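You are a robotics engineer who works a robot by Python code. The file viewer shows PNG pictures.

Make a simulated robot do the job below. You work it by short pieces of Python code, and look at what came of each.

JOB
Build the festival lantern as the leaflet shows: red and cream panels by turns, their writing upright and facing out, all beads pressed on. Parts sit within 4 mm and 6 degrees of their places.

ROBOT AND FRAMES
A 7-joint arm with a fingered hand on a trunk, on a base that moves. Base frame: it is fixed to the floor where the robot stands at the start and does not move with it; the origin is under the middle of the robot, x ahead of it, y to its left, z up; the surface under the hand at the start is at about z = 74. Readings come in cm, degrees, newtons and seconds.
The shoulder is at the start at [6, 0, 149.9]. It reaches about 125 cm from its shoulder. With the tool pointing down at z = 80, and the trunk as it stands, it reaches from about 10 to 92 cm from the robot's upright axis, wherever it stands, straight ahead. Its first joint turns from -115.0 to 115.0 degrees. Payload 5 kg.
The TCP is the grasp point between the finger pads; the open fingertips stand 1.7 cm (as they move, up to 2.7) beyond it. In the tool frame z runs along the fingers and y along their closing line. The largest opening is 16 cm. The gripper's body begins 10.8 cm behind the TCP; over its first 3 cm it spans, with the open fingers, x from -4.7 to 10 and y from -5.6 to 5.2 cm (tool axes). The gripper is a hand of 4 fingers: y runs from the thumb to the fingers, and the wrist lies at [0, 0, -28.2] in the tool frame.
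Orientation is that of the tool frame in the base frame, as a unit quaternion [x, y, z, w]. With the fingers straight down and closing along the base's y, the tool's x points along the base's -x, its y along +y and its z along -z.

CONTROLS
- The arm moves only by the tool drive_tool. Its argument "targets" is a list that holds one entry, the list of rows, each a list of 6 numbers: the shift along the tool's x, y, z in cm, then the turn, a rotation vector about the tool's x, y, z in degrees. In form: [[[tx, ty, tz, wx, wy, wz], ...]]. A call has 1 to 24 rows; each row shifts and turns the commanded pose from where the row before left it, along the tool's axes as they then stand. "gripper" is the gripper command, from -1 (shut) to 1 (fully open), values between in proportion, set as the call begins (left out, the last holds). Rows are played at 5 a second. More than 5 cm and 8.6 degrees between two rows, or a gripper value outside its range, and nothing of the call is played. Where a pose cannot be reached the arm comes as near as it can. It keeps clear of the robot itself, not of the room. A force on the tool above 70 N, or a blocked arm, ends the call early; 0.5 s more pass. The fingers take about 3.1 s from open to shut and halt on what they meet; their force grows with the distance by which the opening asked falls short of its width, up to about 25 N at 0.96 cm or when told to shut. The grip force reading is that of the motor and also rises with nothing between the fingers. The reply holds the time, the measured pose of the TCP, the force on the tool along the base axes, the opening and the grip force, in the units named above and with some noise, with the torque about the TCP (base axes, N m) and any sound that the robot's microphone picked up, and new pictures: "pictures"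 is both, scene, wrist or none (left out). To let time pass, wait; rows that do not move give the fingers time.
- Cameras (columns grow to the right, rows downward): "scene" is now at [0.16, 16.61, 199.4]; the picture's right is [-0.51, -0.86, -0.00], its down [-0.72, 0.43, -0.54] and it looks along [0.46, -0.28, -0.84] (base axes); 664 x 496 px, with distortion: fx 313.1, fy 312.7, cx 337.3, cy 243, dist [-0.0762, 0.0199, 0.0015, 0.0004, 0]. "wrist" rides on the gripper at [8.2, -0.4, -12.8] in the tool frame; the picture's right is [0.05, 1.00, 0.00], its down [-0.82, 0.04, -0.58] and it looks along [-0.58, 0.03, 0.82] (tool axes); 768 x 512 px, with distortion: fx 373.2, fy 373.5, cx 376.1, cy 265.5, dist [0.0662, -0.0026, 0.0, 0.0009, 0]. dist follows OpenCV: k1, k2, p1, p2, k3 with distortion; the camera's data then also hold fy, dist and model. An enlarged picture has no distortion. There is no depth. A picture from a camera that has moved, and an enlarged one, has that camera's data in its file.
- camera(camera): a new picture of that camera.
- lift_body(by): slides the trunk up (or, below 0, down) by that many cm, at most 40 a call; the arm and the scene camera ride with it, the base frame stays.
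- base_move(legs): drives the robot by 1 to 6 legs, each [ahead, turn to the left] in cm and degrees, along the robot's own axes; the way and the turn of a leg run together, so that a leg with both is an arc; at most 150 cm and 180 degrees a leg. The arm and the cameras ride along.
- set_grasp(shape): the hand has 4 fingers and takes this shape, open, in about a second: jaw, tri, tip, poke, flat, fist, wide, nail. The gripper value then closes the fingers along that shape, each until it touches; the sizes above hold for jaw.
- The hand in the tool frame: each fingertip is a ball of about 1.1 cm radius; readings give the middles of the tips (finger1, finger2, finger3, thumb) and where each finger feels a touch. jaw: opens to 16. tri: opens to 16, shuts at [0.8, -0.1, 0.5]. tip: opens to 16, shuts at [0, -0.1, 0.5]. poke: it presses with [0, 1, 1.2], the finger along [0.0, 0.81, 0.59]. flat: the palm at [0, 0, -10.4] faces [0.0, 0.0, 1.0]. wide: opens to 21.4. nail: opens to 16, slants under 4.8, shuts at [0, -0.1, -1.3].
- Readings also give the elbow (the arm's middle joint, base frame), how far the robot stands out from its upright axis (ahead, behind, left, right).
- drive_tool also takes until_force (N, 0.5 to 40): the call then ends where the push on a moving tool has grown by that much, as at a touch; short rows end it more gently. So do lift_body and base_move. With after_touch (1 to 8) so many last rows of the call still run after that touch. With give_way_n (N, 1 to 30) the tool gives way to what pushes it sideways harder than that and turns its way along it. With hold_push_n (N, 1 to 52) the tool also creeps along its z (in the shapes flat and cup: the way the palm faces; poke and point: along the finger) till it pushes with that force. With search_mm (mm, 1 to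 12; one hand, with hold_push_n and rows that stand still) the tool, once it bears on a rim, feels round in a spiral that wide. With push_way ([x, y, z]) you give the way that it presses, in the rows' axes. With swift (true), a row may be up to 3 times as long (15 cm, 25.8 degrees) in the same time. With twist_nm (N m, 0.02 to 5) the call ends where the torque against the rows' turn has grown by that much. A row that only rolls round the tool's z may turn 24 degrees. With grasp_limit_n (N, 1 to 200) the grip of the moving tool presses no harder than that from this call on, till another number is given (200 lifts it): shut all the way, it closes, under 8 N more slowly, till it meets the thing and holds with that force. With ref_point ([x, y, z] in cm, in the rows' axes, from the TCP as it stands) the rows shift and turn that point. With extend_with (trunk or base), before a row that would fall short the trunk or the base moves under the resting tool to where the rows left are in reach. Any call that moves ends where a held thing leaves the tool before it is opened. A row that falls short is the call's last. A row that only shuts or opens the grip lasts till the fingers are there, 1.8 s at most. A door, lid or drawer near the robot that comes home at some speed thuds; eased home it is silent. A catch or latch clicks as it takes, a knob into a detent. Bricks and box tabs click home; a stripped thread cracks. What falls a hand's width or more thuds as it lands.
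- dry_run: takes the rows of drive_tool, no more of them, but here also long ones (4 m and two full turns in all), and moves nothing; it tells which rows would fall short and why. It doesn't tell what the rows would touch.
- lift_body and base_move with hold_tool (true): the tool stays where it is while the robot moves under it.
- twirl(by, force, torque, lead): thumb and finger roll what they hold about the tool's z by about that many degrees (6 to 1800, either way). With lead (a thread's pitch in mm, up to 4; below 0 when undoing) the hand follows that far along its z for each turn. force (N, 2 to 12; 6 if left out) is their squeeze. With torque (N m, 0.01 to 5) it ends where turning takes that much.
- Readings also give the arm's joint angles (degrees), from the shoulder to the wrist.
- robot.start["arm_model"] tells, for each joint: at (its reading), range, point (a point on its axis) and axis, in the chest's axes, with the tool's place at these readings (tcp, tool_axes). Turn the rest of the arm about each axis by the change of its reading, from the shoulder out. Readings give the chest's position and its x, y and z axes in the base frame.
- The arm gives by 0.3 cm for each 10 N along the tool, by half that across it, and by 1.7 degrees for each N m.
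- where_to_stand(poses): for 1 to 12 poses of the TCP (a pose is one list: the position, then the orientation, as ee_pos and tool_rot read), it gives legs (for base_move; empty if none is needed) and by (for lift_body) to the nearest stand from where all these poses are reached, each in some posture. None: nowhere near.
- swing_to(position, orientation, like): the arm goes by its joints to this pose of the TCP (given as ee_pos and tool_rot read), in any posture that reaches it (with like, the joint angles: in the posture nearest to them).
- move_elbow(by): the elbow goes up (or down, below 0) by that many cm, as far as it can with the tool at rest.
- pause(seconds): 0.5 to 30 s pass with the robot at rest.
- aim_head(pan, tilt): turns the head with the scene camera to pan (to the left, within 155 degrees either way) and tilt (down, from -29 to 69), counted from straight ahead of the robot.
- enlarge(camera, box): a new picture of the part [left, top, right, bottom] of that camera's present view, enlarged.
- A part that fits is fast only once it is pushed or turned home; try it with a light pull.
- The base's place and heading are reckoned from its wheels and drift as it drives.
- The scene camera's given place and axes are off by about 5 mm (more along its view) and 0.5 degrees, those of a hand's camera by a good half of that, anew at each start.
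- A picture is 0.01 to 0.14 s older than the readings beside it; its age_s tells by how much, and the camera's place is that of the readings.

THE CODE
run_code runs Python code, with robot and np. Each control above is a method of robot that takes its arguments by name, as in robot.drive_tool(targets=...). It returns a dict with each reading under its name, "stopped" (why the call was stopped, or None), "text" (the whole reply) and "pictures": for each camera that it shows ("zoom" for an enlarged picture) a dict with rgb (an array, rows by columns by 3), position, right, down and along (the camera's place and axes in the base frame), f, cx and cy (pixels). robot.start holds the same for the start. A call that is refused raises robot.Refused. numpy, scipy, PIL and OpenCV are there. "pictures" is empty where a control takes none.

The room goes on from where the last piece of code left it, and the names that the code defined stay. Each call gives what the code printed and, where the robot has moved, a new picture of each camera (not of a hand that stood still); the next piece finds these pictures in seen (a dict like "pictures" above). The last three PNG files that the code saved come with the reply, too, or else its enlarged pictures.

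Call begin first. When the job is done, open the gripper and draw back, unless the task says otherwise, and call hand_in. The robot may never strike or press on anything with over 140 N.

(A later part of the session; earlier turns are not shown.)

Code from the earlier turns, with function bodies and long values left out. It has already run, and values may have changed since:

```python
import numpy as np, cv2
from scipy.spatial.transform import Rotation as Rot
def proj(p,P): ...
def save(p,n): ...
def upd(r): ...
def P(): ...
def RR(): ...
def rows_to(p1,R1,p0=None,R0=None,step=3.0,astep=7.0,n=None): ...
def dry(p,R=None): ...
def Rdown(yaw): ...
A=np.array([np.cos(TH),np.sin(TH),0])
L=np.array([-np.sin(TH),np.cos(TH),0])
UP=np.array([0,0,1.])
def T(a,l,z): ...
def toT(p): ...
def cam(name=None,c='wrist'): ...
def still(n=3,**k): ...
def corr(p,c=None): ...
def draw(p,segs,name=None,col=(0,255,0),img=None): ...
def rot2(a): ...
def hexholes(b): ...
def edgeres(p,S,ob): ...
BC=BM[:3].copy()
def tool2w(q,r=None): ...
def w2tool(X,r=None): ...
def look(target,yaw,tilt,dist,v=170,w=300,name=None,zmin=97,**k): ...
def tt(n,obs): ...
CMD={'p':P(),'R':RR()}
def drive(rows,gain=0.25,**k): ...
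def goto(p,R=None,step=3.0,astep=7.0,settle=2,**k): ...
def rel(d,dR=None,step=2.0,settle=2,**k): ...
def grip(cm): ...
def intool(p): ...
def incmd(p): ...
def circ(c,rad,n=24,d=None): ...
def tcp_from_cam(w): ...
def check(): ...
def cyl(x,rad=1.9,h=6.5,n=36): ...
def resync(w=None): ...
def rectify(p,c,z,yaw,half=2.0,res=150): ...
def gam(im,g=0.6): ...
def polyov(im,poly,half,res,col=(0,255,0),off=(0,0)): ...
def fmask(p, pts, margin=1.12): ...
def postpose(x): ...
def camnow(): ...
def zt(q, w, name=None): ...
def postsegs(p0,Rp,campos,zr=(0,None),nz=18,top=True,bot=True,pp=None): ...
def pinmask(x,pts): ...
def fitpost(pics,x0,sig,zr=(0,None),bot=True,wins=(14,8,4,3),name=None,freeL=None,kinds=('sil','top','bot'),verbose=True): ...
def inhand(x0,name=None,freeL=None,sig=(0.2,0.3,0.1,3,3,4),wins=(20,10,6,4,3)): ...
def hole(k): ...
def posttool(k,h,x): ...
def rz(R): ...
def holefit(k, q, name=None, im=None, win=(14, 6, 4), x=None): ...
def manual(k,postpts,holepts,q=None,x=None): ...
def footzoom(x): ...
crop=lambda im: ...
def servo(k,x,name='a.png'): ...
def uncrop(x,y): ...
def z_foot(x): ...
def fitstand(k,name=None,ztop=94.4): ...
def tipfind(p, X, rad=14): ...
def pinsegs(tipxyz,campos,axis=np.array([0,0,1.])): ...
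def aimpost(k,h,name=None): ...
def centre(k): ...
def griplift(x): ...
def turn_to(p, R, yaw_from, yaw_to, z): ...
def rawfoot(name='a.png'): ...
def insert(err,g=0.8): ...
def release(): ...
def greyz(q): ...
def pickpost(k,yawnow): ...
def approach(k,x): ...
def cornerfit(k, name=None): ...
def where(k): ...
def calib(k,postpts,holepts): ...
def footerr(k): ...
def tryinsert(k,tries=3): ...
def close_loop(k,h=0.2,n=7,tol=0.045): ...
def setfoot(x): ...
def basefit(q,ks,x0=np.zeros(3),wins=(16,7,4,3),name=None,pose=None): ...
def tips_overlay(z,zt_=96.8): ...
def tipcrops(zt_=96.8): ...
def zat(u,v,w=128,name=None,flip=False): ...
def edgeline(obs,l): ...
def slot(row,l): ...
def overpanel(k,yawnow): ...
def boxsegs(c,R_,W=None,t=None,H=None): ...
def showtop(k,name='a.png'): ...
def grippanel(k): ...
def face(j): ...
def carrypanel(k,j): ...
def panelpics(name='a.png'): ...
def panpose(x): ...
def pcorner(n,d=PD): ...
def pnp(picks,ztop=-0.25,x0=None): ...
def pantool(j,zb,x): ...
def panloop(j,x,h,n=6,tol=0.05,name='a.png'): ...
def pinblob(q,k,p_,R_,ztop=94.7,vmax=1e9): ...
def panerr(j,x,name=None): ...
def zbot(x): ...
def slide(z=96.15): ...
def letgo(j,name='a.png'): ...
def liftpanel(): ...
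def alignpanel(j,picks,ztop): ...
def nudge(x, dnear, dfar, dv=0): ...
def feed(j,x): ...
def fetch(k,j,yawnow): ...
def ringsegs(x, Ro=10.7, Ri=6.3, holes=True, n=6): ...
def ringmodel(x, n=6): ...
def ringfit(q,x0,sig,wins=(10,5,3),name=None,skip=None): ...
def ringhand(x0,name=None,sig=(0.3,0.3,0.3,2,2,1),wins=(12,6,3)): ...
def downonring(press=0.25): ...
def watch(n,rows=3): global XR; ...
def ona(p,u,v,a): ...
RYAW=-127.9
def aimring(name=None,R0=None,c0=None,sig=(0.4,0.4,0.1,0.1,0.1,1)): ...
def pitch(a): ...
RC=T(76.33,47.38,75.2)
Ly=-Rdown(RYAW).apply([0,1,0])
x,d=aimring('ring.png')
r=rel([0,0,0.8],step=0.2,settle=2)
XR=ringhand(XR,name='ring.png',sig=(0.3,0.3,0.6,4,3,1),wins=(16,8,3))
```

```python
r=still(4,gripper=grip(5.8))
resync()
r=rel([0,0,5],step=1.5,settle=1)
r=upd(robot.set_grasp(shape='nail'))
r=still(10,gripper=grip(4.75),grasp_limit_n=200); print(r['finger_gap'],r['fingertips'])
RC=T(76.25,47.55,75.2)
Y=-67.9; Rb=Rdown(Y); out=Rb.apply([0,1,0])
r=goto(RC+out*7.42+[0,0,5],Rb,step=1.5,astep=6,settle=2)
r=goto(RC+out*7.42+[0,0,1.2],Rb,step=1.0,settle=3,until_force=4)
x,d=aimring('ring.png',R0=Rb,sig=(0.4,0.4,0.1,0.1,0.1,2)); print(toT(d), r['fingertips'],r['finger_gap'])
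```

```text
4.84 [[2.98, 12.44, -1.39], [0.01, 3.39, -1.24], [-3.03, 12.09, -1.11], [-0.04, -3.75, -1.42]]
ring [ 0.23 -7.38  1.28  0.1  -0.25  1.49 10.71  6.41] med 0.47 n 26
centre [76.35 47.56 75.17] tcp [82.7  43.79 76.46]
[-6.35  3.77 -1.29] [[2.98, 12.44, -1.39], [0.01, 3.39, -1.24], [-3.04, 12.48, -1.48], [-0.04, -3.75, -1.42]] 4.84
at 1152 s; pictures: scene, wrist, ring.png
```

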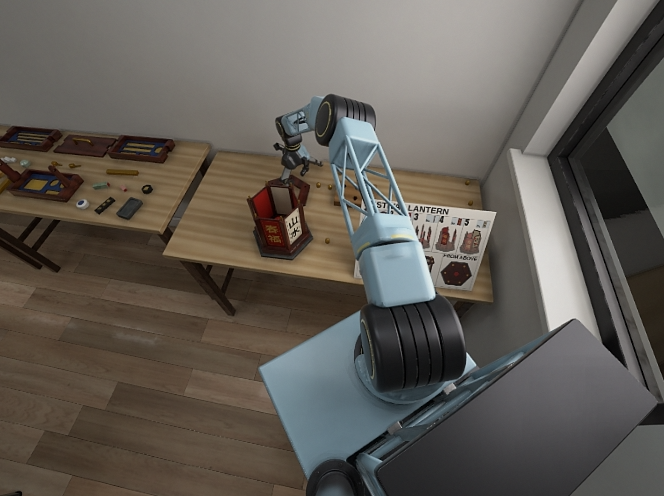

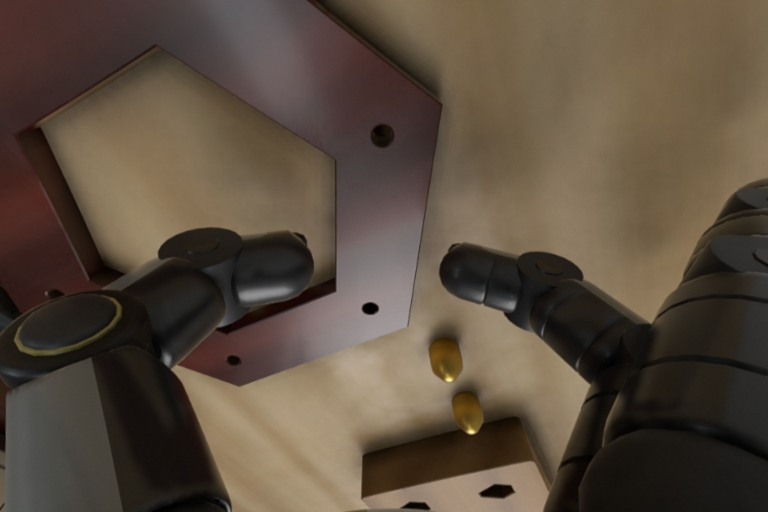

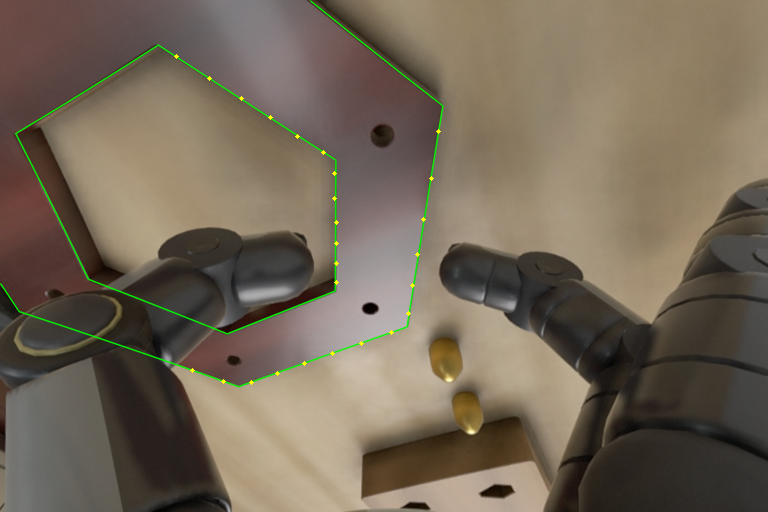

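```python
r=rel(RR().apply([0.2,0.12,0])-1.2*UP,dR=Rot.from_euler('z',-1.4,degrees=True),step=0.6,settle=2,until_force=3); print(r['stopped'],toT(P()))
r=rel([0,0,-1.8],step=0.15,settle=0,until_force=3); r=still(3); print(r.get('touch'),r['mean force'],toT(P()))
Rb=Rdown(-69.3)
x,d=aimring(R0=Rb,sig=(0.4,0.4,0.1,0.1,0.1,2)); 
r=still(8,gripper=-1,grasp_limit_n=8,hold_push_n=4); print(r['finger_gap'],r['grip_force'],r['wrist_force'],r['fingertips'],r.get('touch'))
r=still(3); print(r['finger_gap'],r['grip_force'],r['mean force'],r['fingertips'],r.get('touch'))
x,d=aimring('ring.png',R0=Rb,sig=(0.4,0.4,0.1,0.1,0.1,2)); print(toT(d))
zt([0,0,-0.8],256,'tips.png')
```

```text
None [82.99 44.11 75.21]
STOPPED/RESYNC: stopped in row 12: the force on the tool changed by as much as was asked; the commanded pose now lies on the row's line, as far along as the tool got [0.04 0.01 0.57 0.14 0.05 0.13] []
[None, [-0.09, 2.8, -0.06], None, None] [-0.33, 0.2, 1.03] [82.99 44.09 73.97]
ring [-0.24 -7.48 -1.27  0.16 -0.15 -0.08 10.71  6.41] med 0.255 n 25
centre [76.24 47.68 75.12] tcp [82.81 44.09 73.86]
STOPPED/RESYNC: None [ 0.36 -0.15  0.32 -1.35 -0.58  0.07] []
3.26 8.5 [1.1, -2.9, 7.1] [[3.02, 11.02, -0.32], [-0.06, 2.61, -1.22], [-3.01, 10.99, -0.38], [0.05, -3.09, -1.39]] [[2.98, 10.86, 0.44], [-0.01, 1.8, -1.24], [-3.0, 10.88, 0.45], [0.05, -2.02, -1.3]]
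3.26 7.9 [1.1, -2.26, 6.93] [[2.98, 10.77, -0.21], [-0.06, 2.61, -1.22], [-2.88, 10.81, -0.23], [0.05, -3.09, -1.39]] [[2.98, 10.81, 0.57], [0.0, 1.82, -1.17], [-3.03, 10.8, 0.67], [0.0, -2.01, -1.28]]
ring [-0.21 -7.53 -1.38  1.57 -0.19  0.13 10.71  6.41] med 0.395 n 24
centre [76.48 47.59 75.45] tcp [83.11 43.93 74.3 ]
[-6.63  3.66  1.15]
at 1161 s; pictures: scene, wrist, ring.png, tips.png
```

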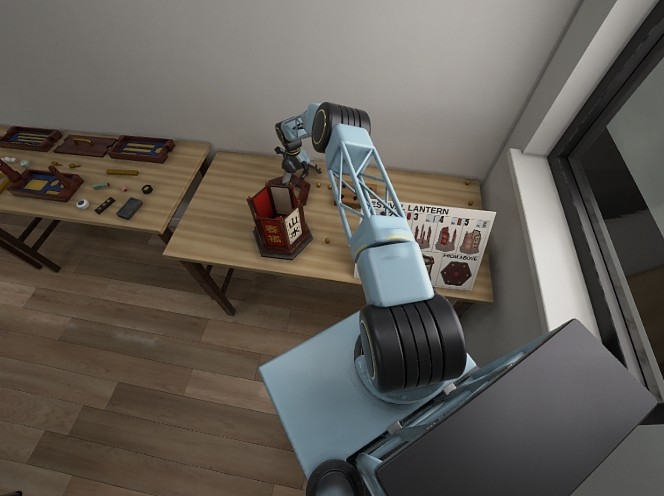

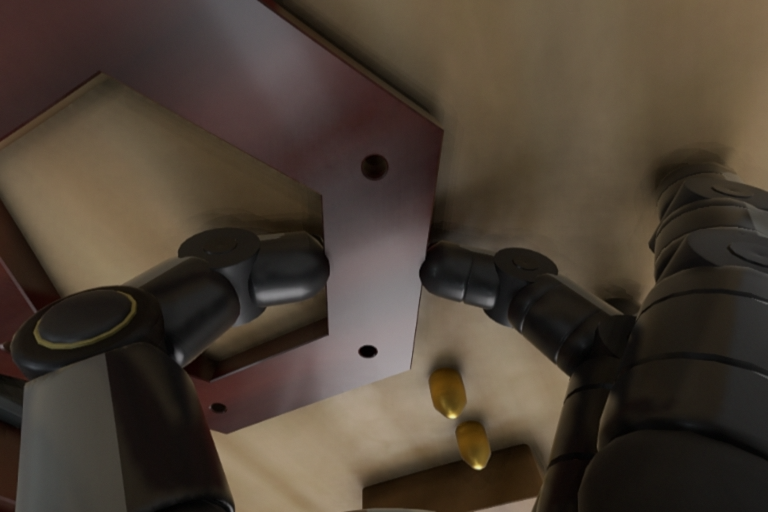

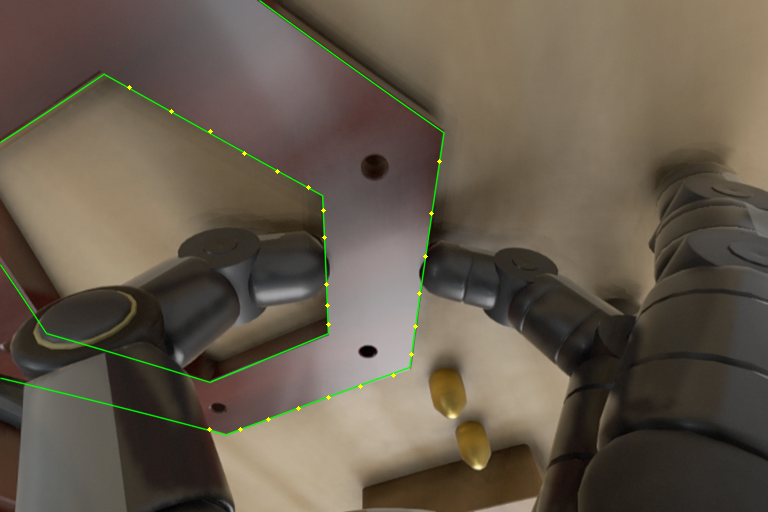

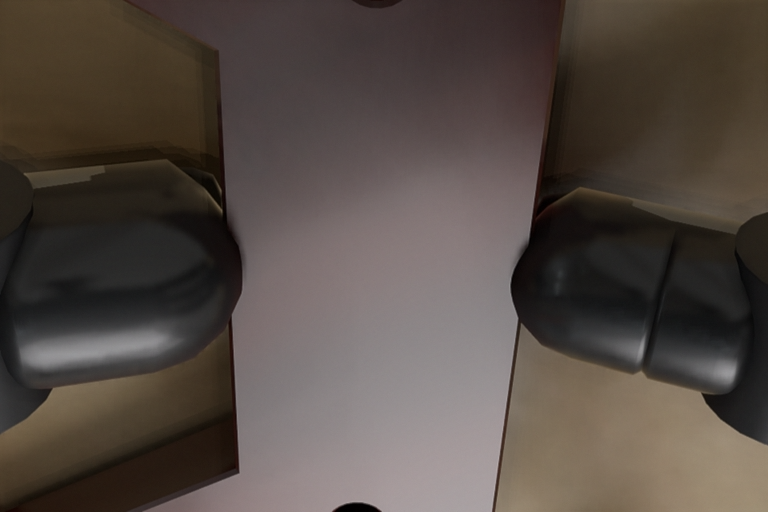

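```python
XR=x.copy()
r=rel([0,0,1.5],step=0.3,settle=2); print(r['stopped'],r['finger_gap'],r['grip_force'],r['wrist_force'],r['wrist_torque'],r['fingertips'],r.get('touch'))
XR=ringhand(XR,name='ring.png',sig=(0.3,0.3,0.8,5,3,1),wins=(20,12,6,3))
```

```text
None 3.25 8.3 [0.2, -0.2, 0.3] [-0.06, 0.0, 0.01] [[3.02, 9.41, 0.38], [-0.06, 2.61, -1.22], [-2.95, 9.59, 0.38], [0.02, -2.99, -1.37]] [[2.91, 9.42, 1.39], [0.0, 1.67, -1.11], [-3.01, 9.53, 1.49], [0.01, -2.11, -0.97]]
ring [-0.23 -7.58 -0.6  -3.26 -0.48  0.08 10.71  6.41] med 0.48 n 25
at 1162 s; pictures: scene, wrist, ring.png
```

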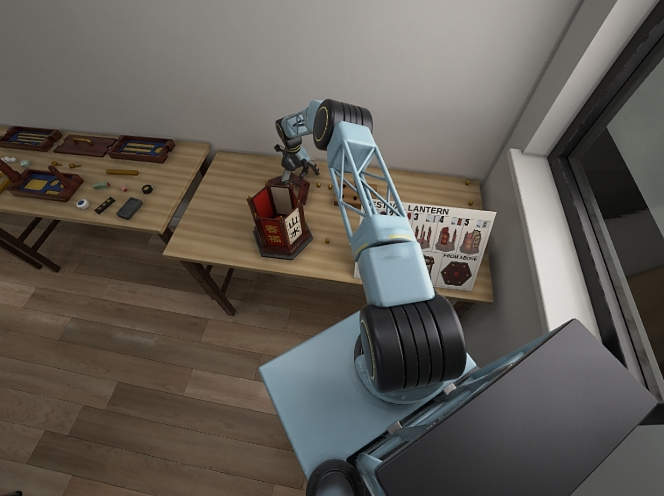

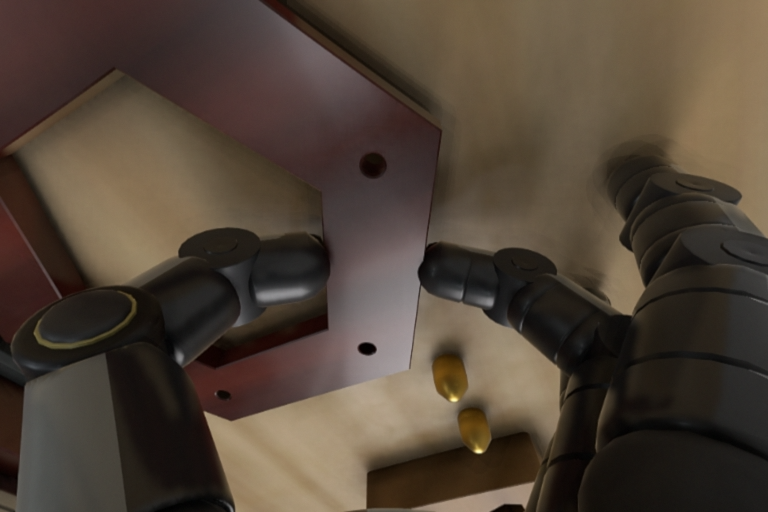

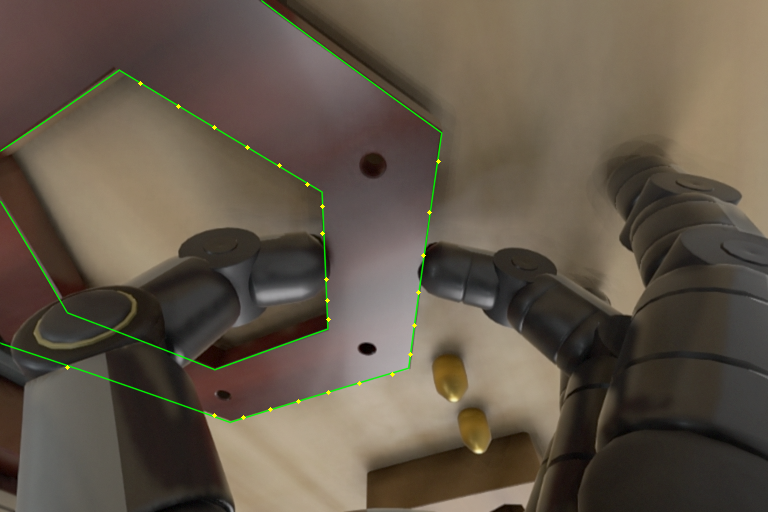

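```python
for i in range(4):
    r=still(4); print(r['t'],r['finger_gap'],r['grip_force'],r['mean force'],r['fingertips'][1],r['fingertips'][3],r.get('touch'))
    XR=ringhand(XR,name='ring.png',sig=(0.3,0.3,0.5,3,3,1),wins=(10,6,3))
    if r['grip_force']<2: break
```

```text
1163.2 3.25 8.2 [0.21, 0.26, -0.14] [-0.02, 2.51, -1.28] [0.02, -2.99, -1.37] [[3.06, 9.36, 1.44], [-0.07, 1.71, -1.17], [-3.08, 9.47, 1.34], [0.0, -2.04, -0.96]]
ring [-0.24 -7.58 -0.58 -3.36 -0.51  0.09 10.71  6.41] med 0.47 n 25
1164.1 3.25 8.0 [-0.02, 0.29, -0.02] [-0.02, 2.51, -1.28] [0.02, -2.99, -1.37] [[2.97, 9.45, 1.36], [0.04, 1.67, -1.11], [-3.03, 9.5, 1.41], [-0.03, -2.14, -1.06]]
ring [-0.24 -7.58 -0.58 -3.37 -0.51  0.09 10.71  6.41] med 0.465 n 25
1165.0 3.25 8.1 [-0.13, 0.3, -0.06] [-0.02, 2.51, -1.28] [0.02, -2.99, -1.37] [[2.99, 9.37, 1.4], [-0.02, 1.65, -1.13], [-3.0, 9.51, 1.35], [0.01, -2.1, -0.87]]
ring [-0.3  -7.58 -0.44 -4.21 -0.75 -0.05 10.71  6.41] med 0.23 n 24
1165.9 3.25 7.7 [-0.08, 0.45, 0.51] [-0.02, 2.51, -1.28] [0.02, -2.99, -1.37] [[3.06, 9.35, 1.4], [0.03, 1.7, -1.13], [-2.96, 9.53, 1.4], [-0.02, -2.05, -0.98]]
ring [-0.4  -7.57 -0.23 -5.5  -1.04 -0.32 10.71  6.41] med 0.365 n 26
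at 1166 s; pictures: scene, wrist, ring.png
```

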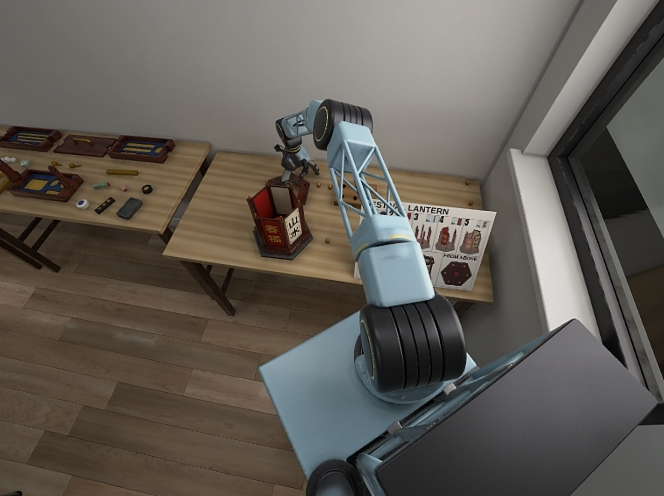

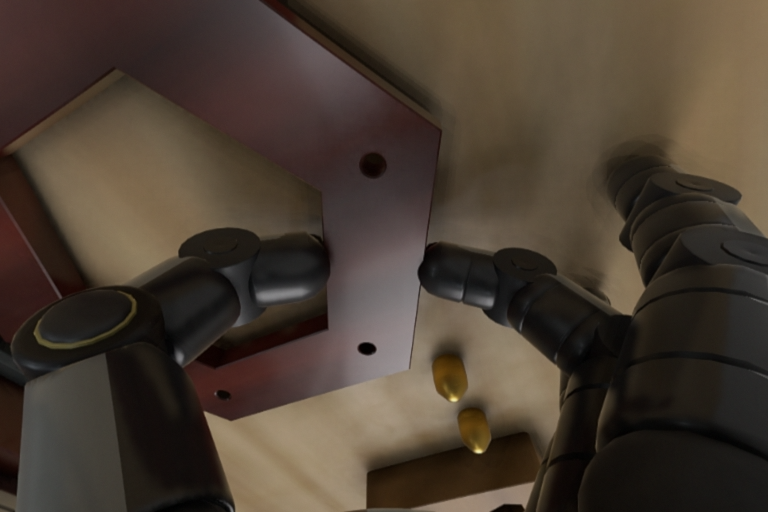

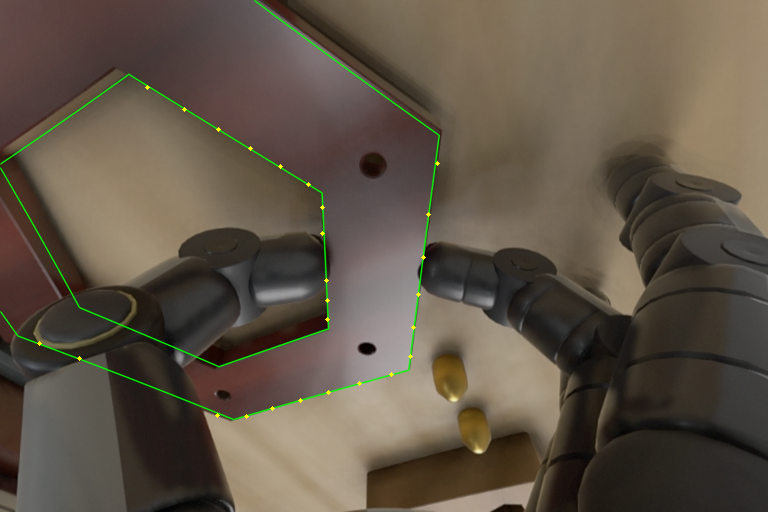

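```python
XR=np.array([-0.24,-7.58,-0.58,-3.37,-0.51,0.09,10.71,6.41])
def ringworld(name=None,sig=(0.3,0.3,0.4,2,2,2),wins=(8,5,3),skip=None):
    global XR
    w,p_,R_=camnow()
    XR=ringfit(intool(w),XR,list(sig)+[0.003,0.003],wins=wins,name=name,skip=skip)
    c=p_+R_.apply(XR[:3]); Rr=R_*Rot.from_rotvec(np.radians(XR[3:6]))
    V=np.array([c+Rr.apply([10.71*np.cos(np.radians(60*k)),10.71*np.sin(np.radians(60*k)),1.2]) for k in range(6)])
    print('centre',toT(c),'tcp',toT(p_),'vertex bottoms z',V[:,2].round(2))
    return c,Rr,V,w,p_,R_
skipth=lambda s:(s[1]<-4 and s[0]<-1.5)
c,Rr,V,w,p_,R_=ringworld(skip=skipth)
out=Rdown(-69.3).apply([0,1,0]); e=np.cross(out,UP)
def pivot(ang,piv,axis,n=None,settle=2,**k):
    Q=Rot.from_rotvec(np.radians(ang)*axis); n=n or int(max(2,np.ceil(abs(ang)/1.2)))
    rows=[];pp,Rp=CMD['p'].copy(),CMD['R']; p0,R0=pp.copy(),Rp
    for i in range(1,n+1):
        Qi=Rot.from_rotvec(np.radians(ang)*axis*i/n); p1=piv+Qi.apply(p0-piv); R1=Qi*R0
        rows+=rows_to(p1,R1,p0=pp,R0=Rp,n=1); pp,Rp=p1,R1
    return drive(rows+[[0]*6]*settle,gain=0,**k)
piv=0.5*(V[4]+V[5]); piv[2]=74; print(toT(piv))
r=pivot(3.5,piv,e); print(r['finger_gap'],r['grip_force'],r['wrist_force'],r.get('touch'))
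c,Rr,V,w,p_,R_=ringworld('ring.png',skip=skipth)
```

```text
ring [-0.31 -7.58 -0.44 -4.16 -0.81 -0.09 10.71  6.41] med 0.265 n 21
centre [76.08 47.71 75.73] tcp [82.77 44.13 75.32] vertex bottoms z [74.38 75.16 75.31 74.69 73.91 73.75]
[68.17 52.32 74.  ]
3.23 8.4 [0.1, -0.7, -0.4] [None, [0.02, 1.63, -1.15], None, [-0.04, -2.1, -0.97]]
ring [-0.26 -7.56 -0.45 -3.79 -0.52  0.24 10.71  6.41] med 0.35 n 21
centre [76.   47.74 76.44] tcp [82.66 44.11 76.44] vertex bottoms z [75.15 76.35 76.45 75.36 74.16 74.05]
at 1167 s; pictures: scene, wrist, ring.png
```

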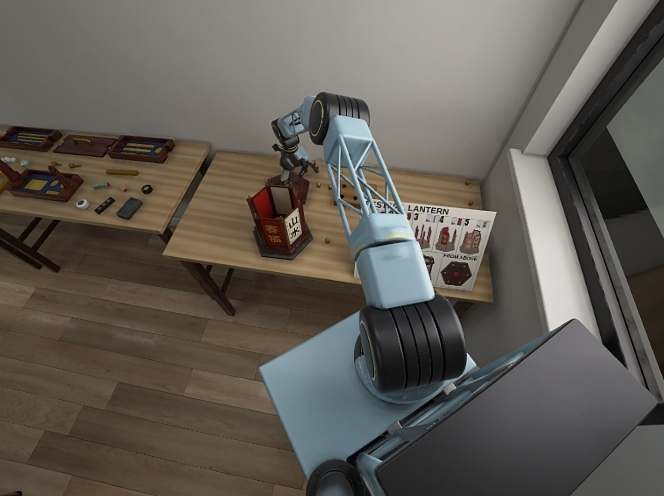

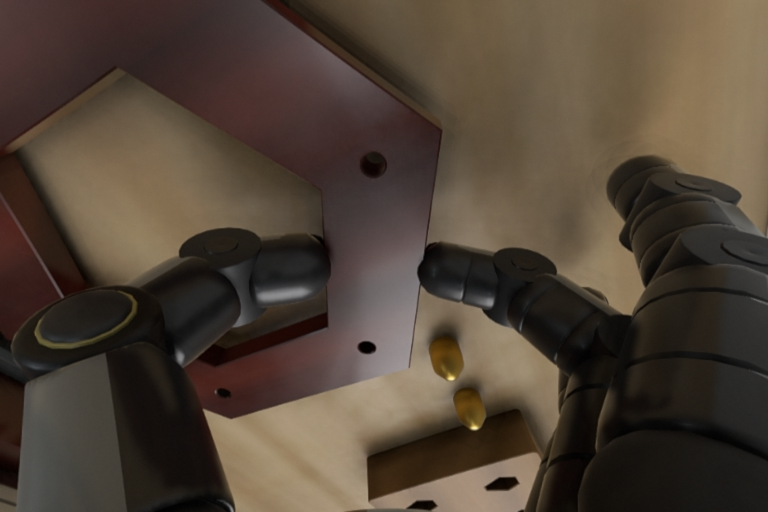

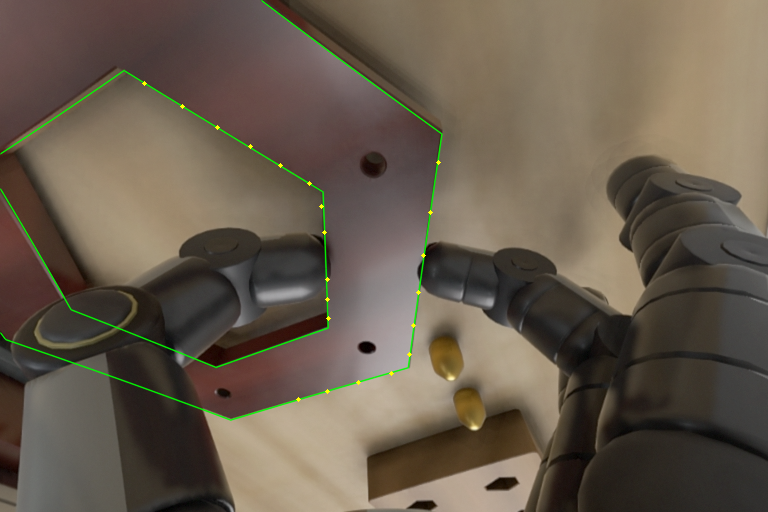

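```python
def arcp(r_,ang): return BC[:2]+r_*(np.cos(np.radians(ang))*A[:2]+np.sin(np.radians(ang))*L[:2])
off=CMD['p']-np.r_[c[:2],0]
for a_ in (22,35,48,60.8):
    print(a_,np.linalg.norm((np.r_[arcp(23.1,a_),0]+off)[:2]),end=' '); print(dry(np.r_[arcp(23.1,a_),0]+off,CMD['R']))
r=goto(np.r_[arcp(23.1,21),0]+off,step=0.4,settle=2,gain=0); print(r['stopped'],r['finger_gap'],r['grip_force'],r['wrist_force'],r.get('touch'))
c,Rr,V,w,p_,R_=ringworld('ring.png',skip=skipth,wins=(14,8,4))
```

```text
22 96.18554306347626 every row is in reach
fingertips at the last pose, as now bent (base frame): [[101.3, -21.8, 77.2], [96.0, -16.3, 78.2], [95.7, -24.0, 77.1], [94.1, -11.1, 77.9]]
None
35 96.49798921002574 every row is in reach
fingertips at the last pose, as now bent (base frame): [[102.3, -16.6, 77.2], [97.0, -11.1, 78.2], [96.7, -18.9, 77.1], [95.1, -6.0, 77.9]]
None
48 95.90789537279856 every row is in reach
fingertips at the last pose, as now bent (base frame): [[102.0, -11.4, 77.2], [96.7, -5.9, 78.2], [96.4, -13.6, 77.1], [94.8, -0.7, 77.9]]
None
60.8 94.45848926481993 every row is in reach
fingertips at the last pose, as now bent (base frame): [[100.6, -6.5, 77.2], [95.4, -1.0, 78.2], [95.1, -8.7, 77.1], [93.4, 4.2, 77.9]]
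None
STOPPED/RESYNC: stopped in row 4: the held thing left the tool; the commanded pose is now the measured one [-0.18 -3.4  -0.41  1.33  0.65  0.  ] []
stopped in row 4: the held thing left the tool; the commanded pose is now the measured one 1.71 0.0 [-0.6, 0.4, -1.1] None
ring [-0.57 -7.58  0.63  4.13  0.15 -0.55 10.71  6.41] med 0.32 n 20
centre [76.09 48.08 75.43] tcp [82.87 44.75 76.52] vertex bottoms z [74.22 74.12 74.12 74.24 74.34 74.33]
at 1168 s; pictures: scene, wrist, ring.png
```

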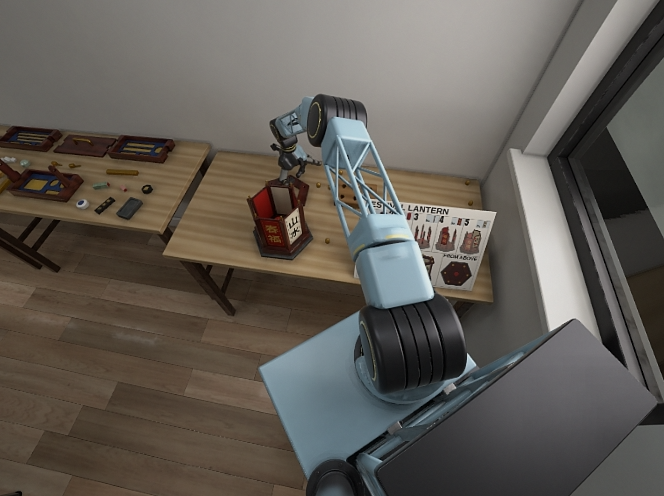

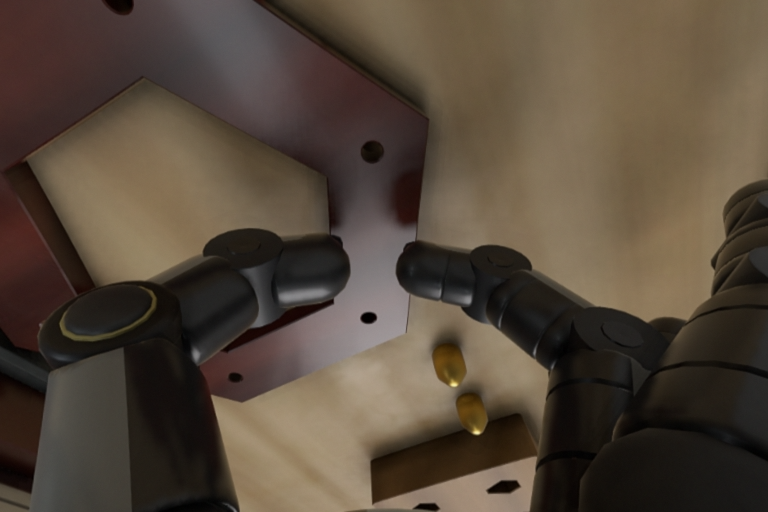

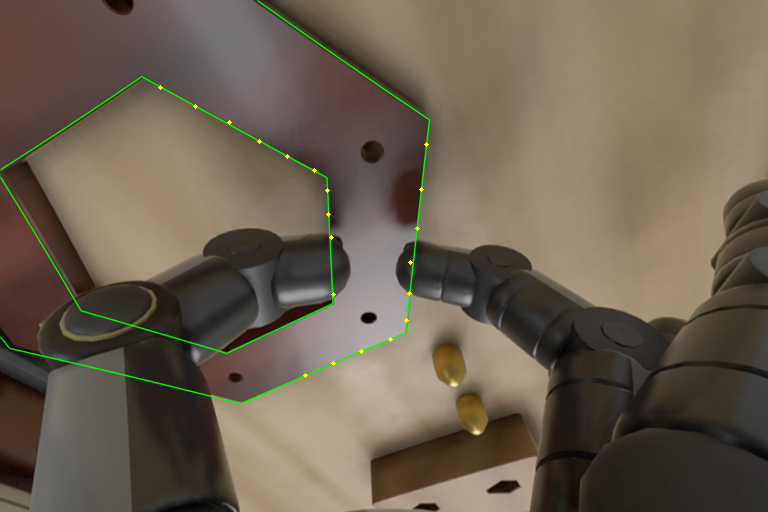

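```python
resync(); RC=T(76.1,48.1,75.2); RYAW=-68.8
r=rel([0,0,4.5],step=1.5,settle=0)
r=goto(RC+[0,0,6.5],Rdown(RYAW),step=1.5,settle=1)
r=upd(robot.set_grasp(shape='wide'))
r=still(4,gripper=0.85,grasp_limit_n=200); print(r['finger_gap'])
r=goto(RC+[0,0,2.6],Rdown(RYAW),step=1.2,settle=3,until_force=4)
x,d=aimring('ring.png',sig=(0.4,0.4,0.1,0.1,0.1,2)); print(toT(d))
```

```text
19.87
ring [-0.03  0.06  2.51  0.06 -0.24 -0.38 10.71  6.41] med 0.2 n 41
centre [75.95 48.01 75.25] tcp [75.9  48.06 77.76]
[ 0.05 -0.05 -2.51]
at 1176 s; pictures: scene, wrist, ring.png
```

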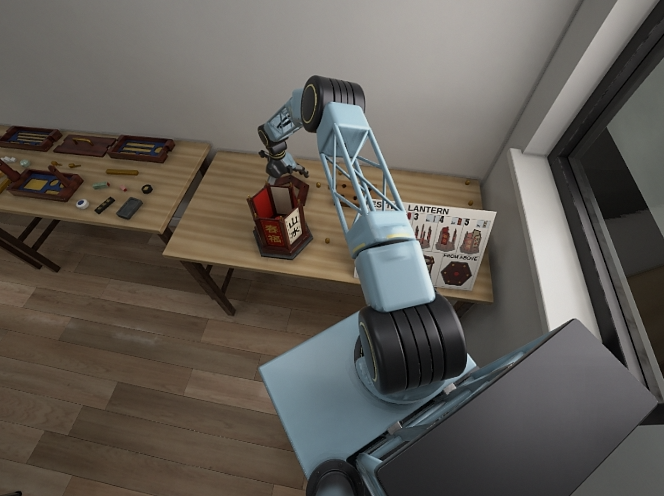

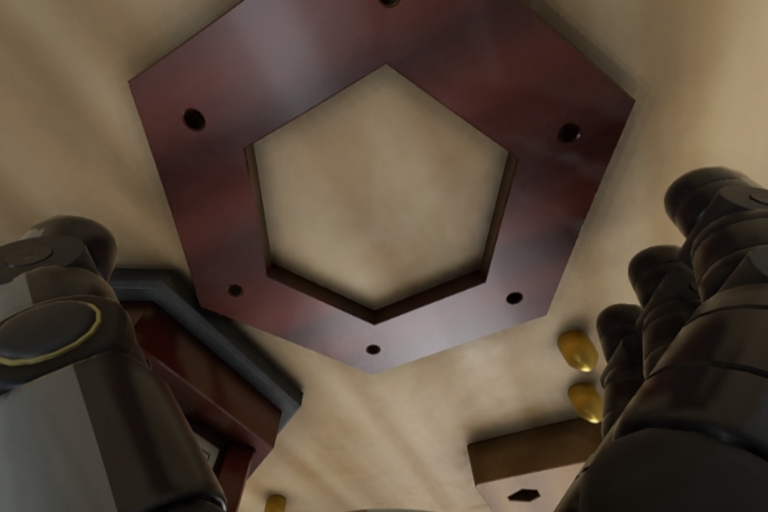

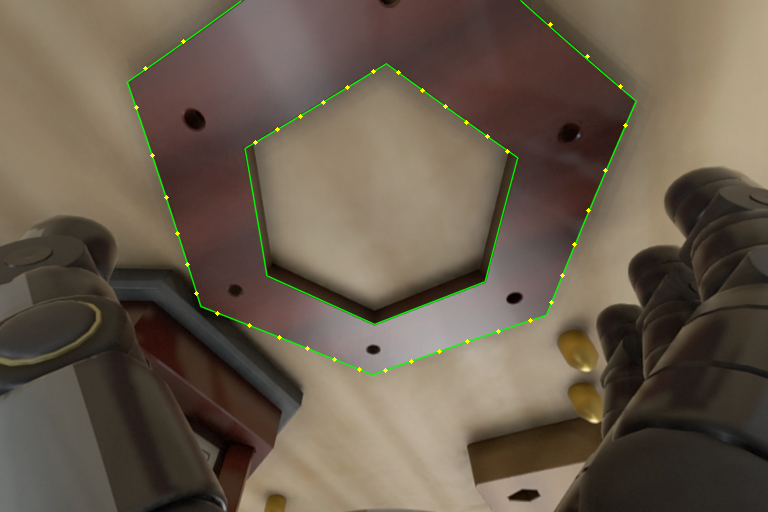

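```python
r=rel([d[0],d[1],-1.9],step=1.0,settle=2,until_force=4); print(r['stopped'],toT(P()))
r=rel([0,0,-2.2],step=0.15,settle=0,until_force=3); r=still(2); print(r.get('touch'),r['mean force'],toT(P()))
r=rel([0,0,0.5],settle=2)
r=still(7,gripper=0.6,grasp_limit_n=7); print(r['finger_gap'],r['grip_force'],r['mean force'],r.get('touch'))
x,d=aimring(sig=(0.4,0.4,0.1,0.1,0.1,2)); XR=x.copy()
z0=CMD['p'][2]
for a_ in (16,28):
    r=goto(np.r_[arcp(23.2,a_),z0],step=0.6,settle=0 if a_<28 else 2,gain=0,until_force=6); print(r['stopped'],r['finger_gap'],r['grip_force'],r['wrist_force'])
    if r['stopped']: break
c,Rr,V,w,p_,R_=ringworld('ring.png')
```

```text
None [76.21 48.1  75.86]
STOPPED/RESYNC: stopped in row 14: the force on the tool changed by as much as was asked; the commanded pose now lies on the row's line, as far along as the tool got [-0.   -0.01  0.59 -0.04 -0.27  0.09] []
[None, None, [-2.97, 11.0, 0.25], [-0.07, -11.25, 0.19]] [0.07, -0.17, 1.37] [76.14 48.04 74.28]
18.64 7.3 [-0.05, -0.19, 2.21] [[3.07, 9.48, 0.03], [0.07, 9.47, -0.07], [-3.04, 9.43, -0.22], [-0.02, -9.54, -0.31]]
ring [-0.03 -0.11 -0.37  0.12 -0.19 -0.34 10.71  6.4 ] med 0.3 n 40
centre [75.91 48.03 75.29] tcp [76.02 48.01 74.91]
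None 18.64 7.3 [-1.6, 0.0, 3.0]
None 18.64 7.1 [-0.7, -1.7, 4.9]
ring [-0.1  -0.09 -0.34  0.03 -0.22 -0.24 10.71  6.41] med 0.21 n 41
centre [74.87 54.62 75.24] tcp [75.   54.65 74.9 ] vertex bottoms z [74.02 74.04 74.07 74.07 74.05 74.02]
at 1189 s; pictures: scene, wrist, ring.png
```

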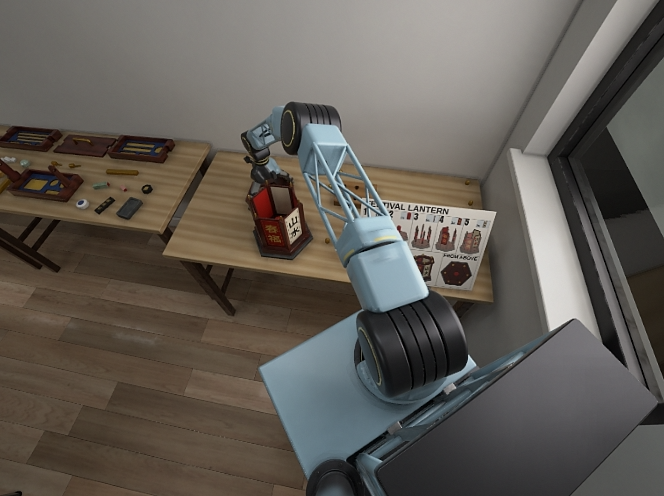

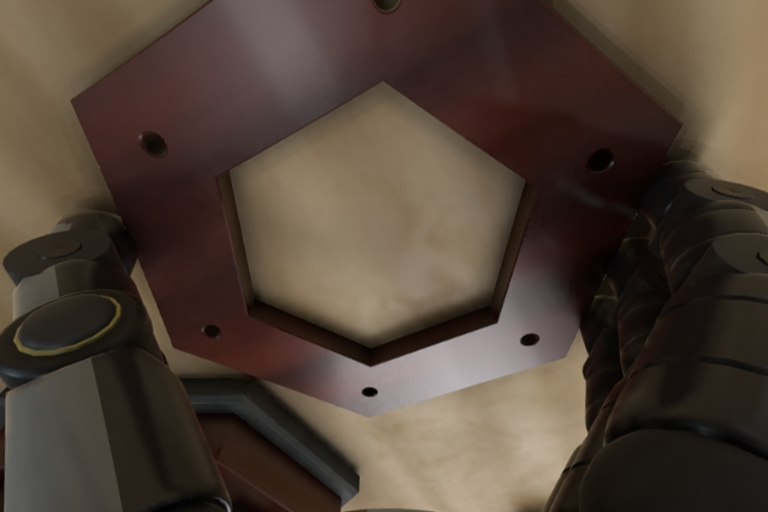

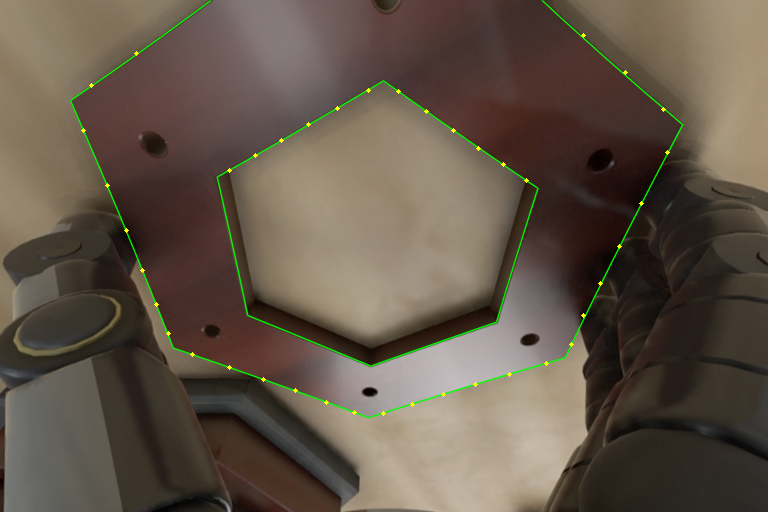

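```python
z0+=0.08
for a_ in (40,51,60.8):
    r=goto(np.r_[arcp(23.2 if a_<60 else 22.4,a_),z0],Rdown(-68.0),step=0.6,settle=0 if a_<60 else 2,gain=0,until_force=6); print(r['stopped'],r['finger_gap'],r['grip_force'],r['wrist_force'])
    if r['stopped']: break
c,Rr,V,w,p_,R_=ringworld('ring.png')
NN=np.array([np.cos(np.radians(22.1)),np.sin(np.radians(22.1)),0]); TT=np.cross(UP,NN)
def PLp(n,t,z): return np.r_[BC[:2],0]+n*NN+t*TT+z*UP
def inpl(p): d_=p-np.r_[BC[:2],0]; return np.array([d_@NN,d_@TT,d_[2]]).round(2)
SP=np.array([[PLp(n_,-5.5,z_),PLp(n_,5.5,z_)] for n_,z_ in ((9.25,75.65),(10.05,75.65),(10.35,75.35),(10.35,74))])
def plz(name='pl.png'):
    q=corr(cam()); uv=proj(q,PLp(10.2,0,75.65)); z=corr(zat(uv[0],uv[1],256)); save(draw(z,SP,img=gam(z['rgb'],0.6)),name)
plz(); print('vertex',inpl(V[3]),'centre',inpl(c))
```

```text
None 18.57 7.6 [-0.1, -1.8, 4.0]
None 18.51 7.1 [0.0, -2.0, 3.5]
None 18.51 7.2 [0.7, -1.4, 3.5]
ring [-0.11 -0.15 -0.25 -0.24  0.1   0.02 10.71  6.41] med 0.26 n 41
centre [65.33 63.22 75.24] tcp [65.51 63.24 74.99] vertex bottoms z [74.01 74.04 74.07 74.07 74.04 74.01]
vertex [11.56  0.16 74.07] centre [22.27  0.05 75.24]
at 1195 s; pictures: scene, wrist, ring.png, pl.png
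```

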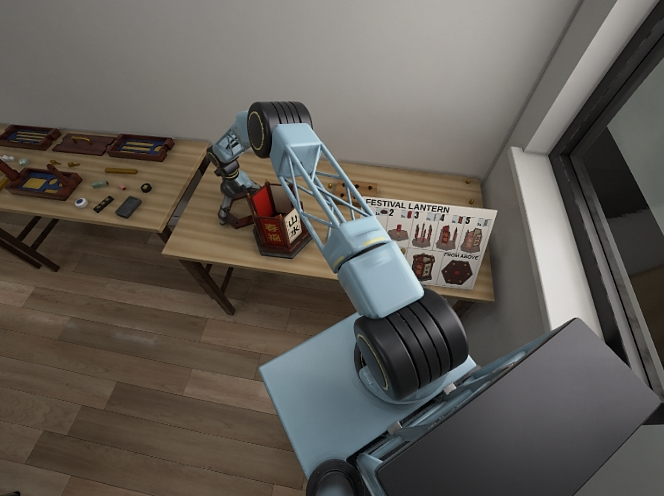

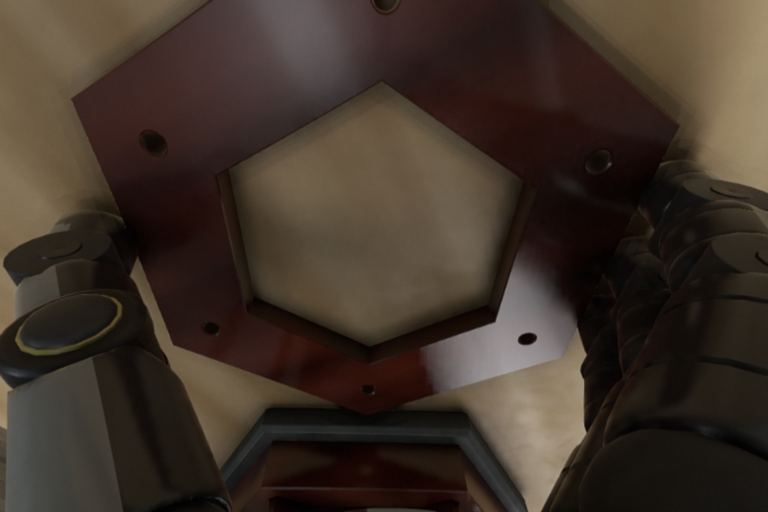

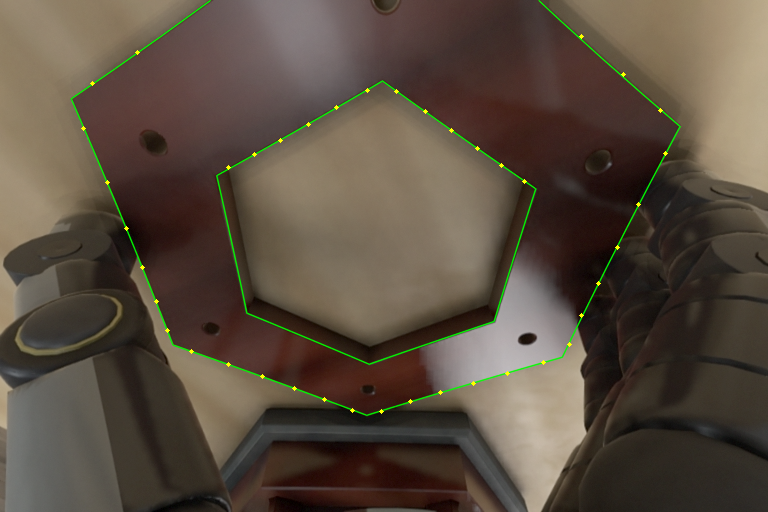

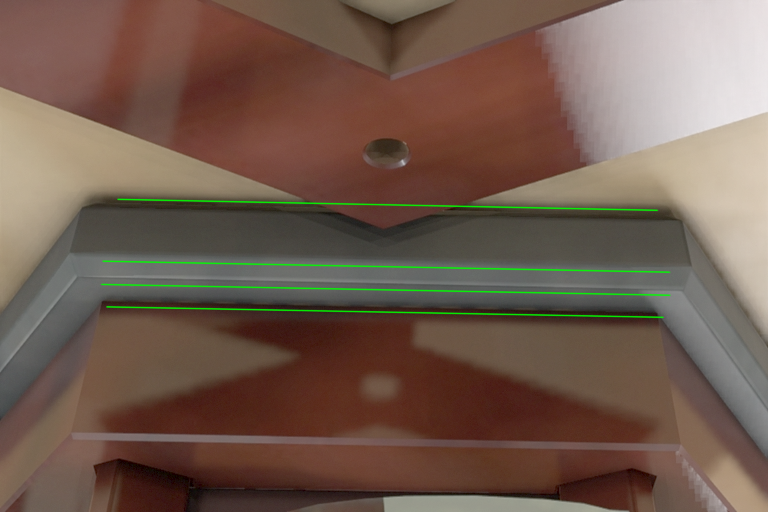

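```python
r=rel(-0.98*NN,step=0.25,settle=3,until_force=5); print(r['stopped'],r['wrist_force'])
r=still(5,gripper=0.85,grasp_limit_n=200)
r=rel([0,0,2.8],step=1.0,settle=3)
RC=PLp(21.3,0,75.2); RYAW=-68.0
x,d=aimring(sig=(0.4,0.4,0.1,0.1,0.1,2)); w,p_,R_=camnow(); RC=p_+R_.apply(x[:3]); print('ring',inpl(RC),'vertex n',inpl(RC)[0]-10.71)
ry=R_*Rot.from_rotvec(np.radians(x[3:6])); yv=ry.apply([0,1,0]); RYAW=np.degrees(np.arctan2(yv[1],yv[0])); print(RYAW)
RC[2]=75.2
r=rel([0,0,3.5],step=1.5,settle=0)
r=upd(robot.set_grasp(shape='nail'))
r=still(11,gripper=grip(4.6),grasp_limit_n=200); print(r['finger_gap'],r['fingertips'])
Rb=Rdown(RYAW); out=Rb.apply([0,1,0])
r=goto(RC+out*7.55+[0,0,4],Rb,step=1.5,astep=6,settle=1)
r=goto(RC+out*7.55+[0,0,1.0],Rb,step=1.0,settle=3,until_force=4)
x,d=aimring('ring.png',R0=Rb,sig=(0.4,0.4,0.1,0.1,0.1,0.5)); print(toT(d), r['fingertips'],r['finger_gap'])
```

```text
None [1.4, 0.0, 3.8]
ring [-0.   -0.35  2.35 -0.29  0.2  -0.14 10.71  6.41] med 0.28 n 41
centre [64.79 62.59 75.33] tcp [65.11 62.42 77.68]
ring [21.46  0.21 75.33] vertex n 10.75
-68.37957024604871
4.7 [[2.95, 12.26, -1.25], [-0.05, 3.3, -1.1], [-3.02, 12.53, -1.52], [0.0, -3.52, -1.39]]
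ring [ 0.   -7.56  1.08 -0.15  0.23  0.18 10.71  6.41] med 0.325 n 26
centre [64.82 62.47 75.18] tcp [71.39 58.72 76.23]
[-6.57  3.75 -1.04] [[2.95, 12.26, -1.25], [-0.05, 3.3, -1.1], [-3.02, 12.53, -1.52], [0.0, -3.52, -1.39]] 4.7
at 1211 s; pictures: scene, wrist, ring.png
```

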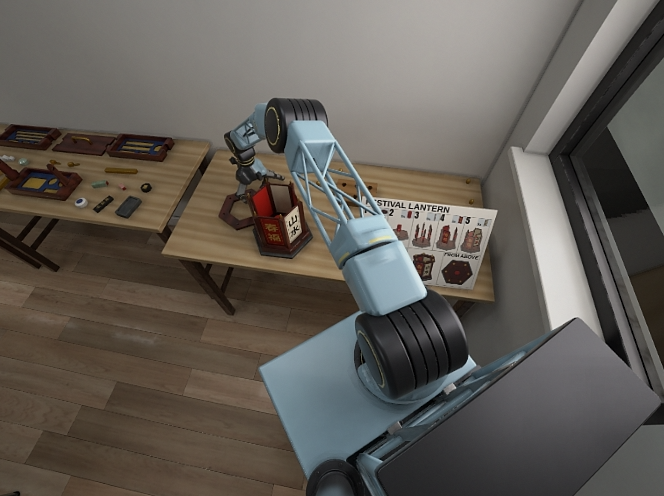

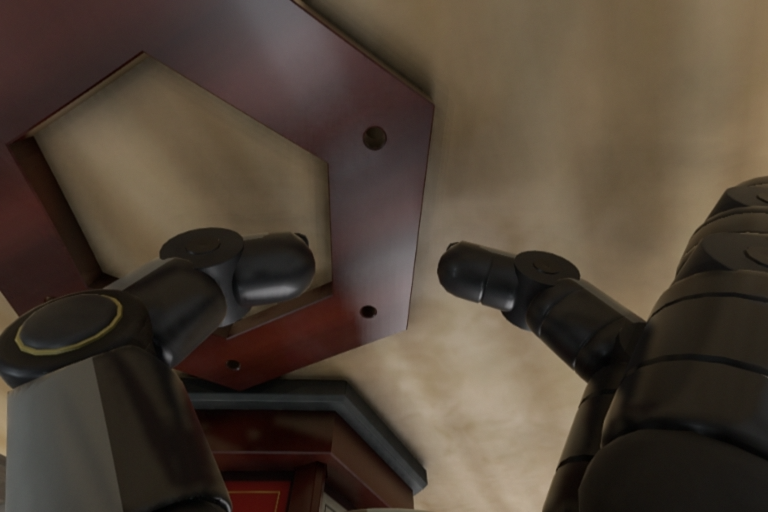

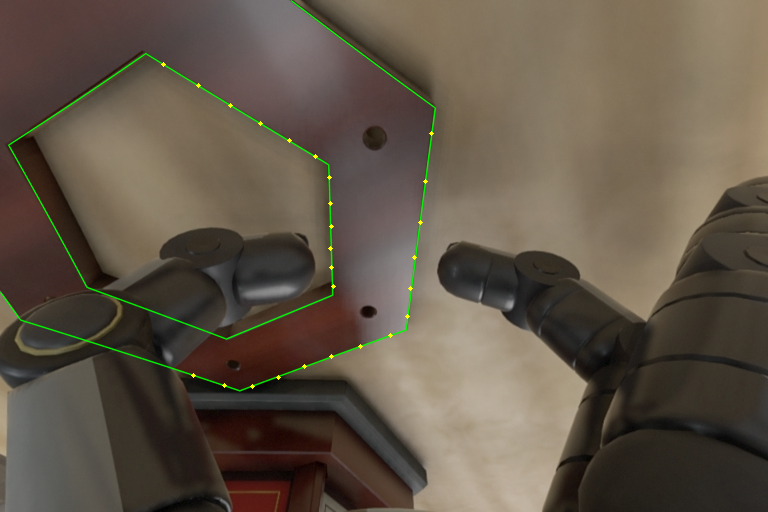

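```python
e=np.cross(out,UP)
r=rel(-1.3*UP,dR=Rot.from_rotvec(np.radians(1.5)*e),step=0.65,settle=2,until_force=3); print(r['stopped'],toT(P()))
r=rel([0,0,-1.8],step=0.15,settle=0,until_force=3); r=still(2); print(r.get('touch'),r['mean force'],toT(P()))
r=rel([0,0,-0.15],settle=2); print(r.get('touch'),r['wrist_force'],toT(P()))
x,d=aimring(R0=Rb,sig=(0.4,0.4,0.1,0.1,0.1,0.5)); XR=x.copy()
for i in range(5):
    r=still(2,gripper=-1,grasp_limit_n=8); print(r['t'],r['finger_gap'],r['grip_force'],r['wrist_force'],r['fingertips'],r.get('touch'))
    if r['grip_force']>6.5: break
piv=RC-9.28*out; piv[2]=74
r=pivot(7.5,piv,e,n=10); print(r['stopped'],r['finger_gap'],r['grip_force'],r['wrist_force'],r['fingertips'],r.get('touch'))
c,Rr,V,w,p_,R_=ringworld('ring.png',skip=skipth,wins=(12,6,3))
```

```text
None [71.43 58.86 74.9 ]
STOPPED/RESYNC: stopped in row 9: the force on the tool changed by as much as was asked; the commanded pose now lies on the row's line, as far along as the tool got [ 0.18 -0.04  0.87  0.14  0.11  0.07] []
[None, None, None, [0.13, -3.55, -0.18]] [-0.26, 0.25, 1.82] [71.52 58.83 73.95]
[None, [0.24, 2.82, -0.02], None, [0.04, -3.57, -0.24]] [-0.6, 1.7, 4.9] [71.57 58.82 73.9 ]
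ring [-0.07 -7.51 -1.4   1.21 -0.04  0.12 10.71  6.41] med 0.33 n 26
centre [64.77 62.49 75.08] tcp [71.35 58.81 73.83]
1217.0 3.51 7.9 [-0.2, 0.2, 4.3] [[3.05, 12.21, -1.17], [0.05, 2.65, -1.11], [-3.02, 12.53, -1.52], [0.01, -3.09, -1.37]] [None, [0.18, 1.82, -0.77], None, [-0.02, -2.59, -0.66]]
None 3.27 8.1 [-0.1, -0.7, -0.1] [[3.04, 9.5, 0.47], [-0.02, 2.62, -1.21], [-2.95, 9.33, 0.42], [-0.05, -3.02, -1.42]] [None, [0.03, 1.77, -1.26], None, [0.07, -2.02, -1.38]]
ring [-0.07 -7.49 -1.53  2.63 -0.23  0.44 10.71  6.41] med 0.215 n 22
centre [64.63 62.72 76.28] tcp [71.28 58.97 75.91] vertex bottoms z [75.02 76.05 76.12 75.15 74.11 74.05]
at 1220 s; pictures: scene, wrist, ring.png
```

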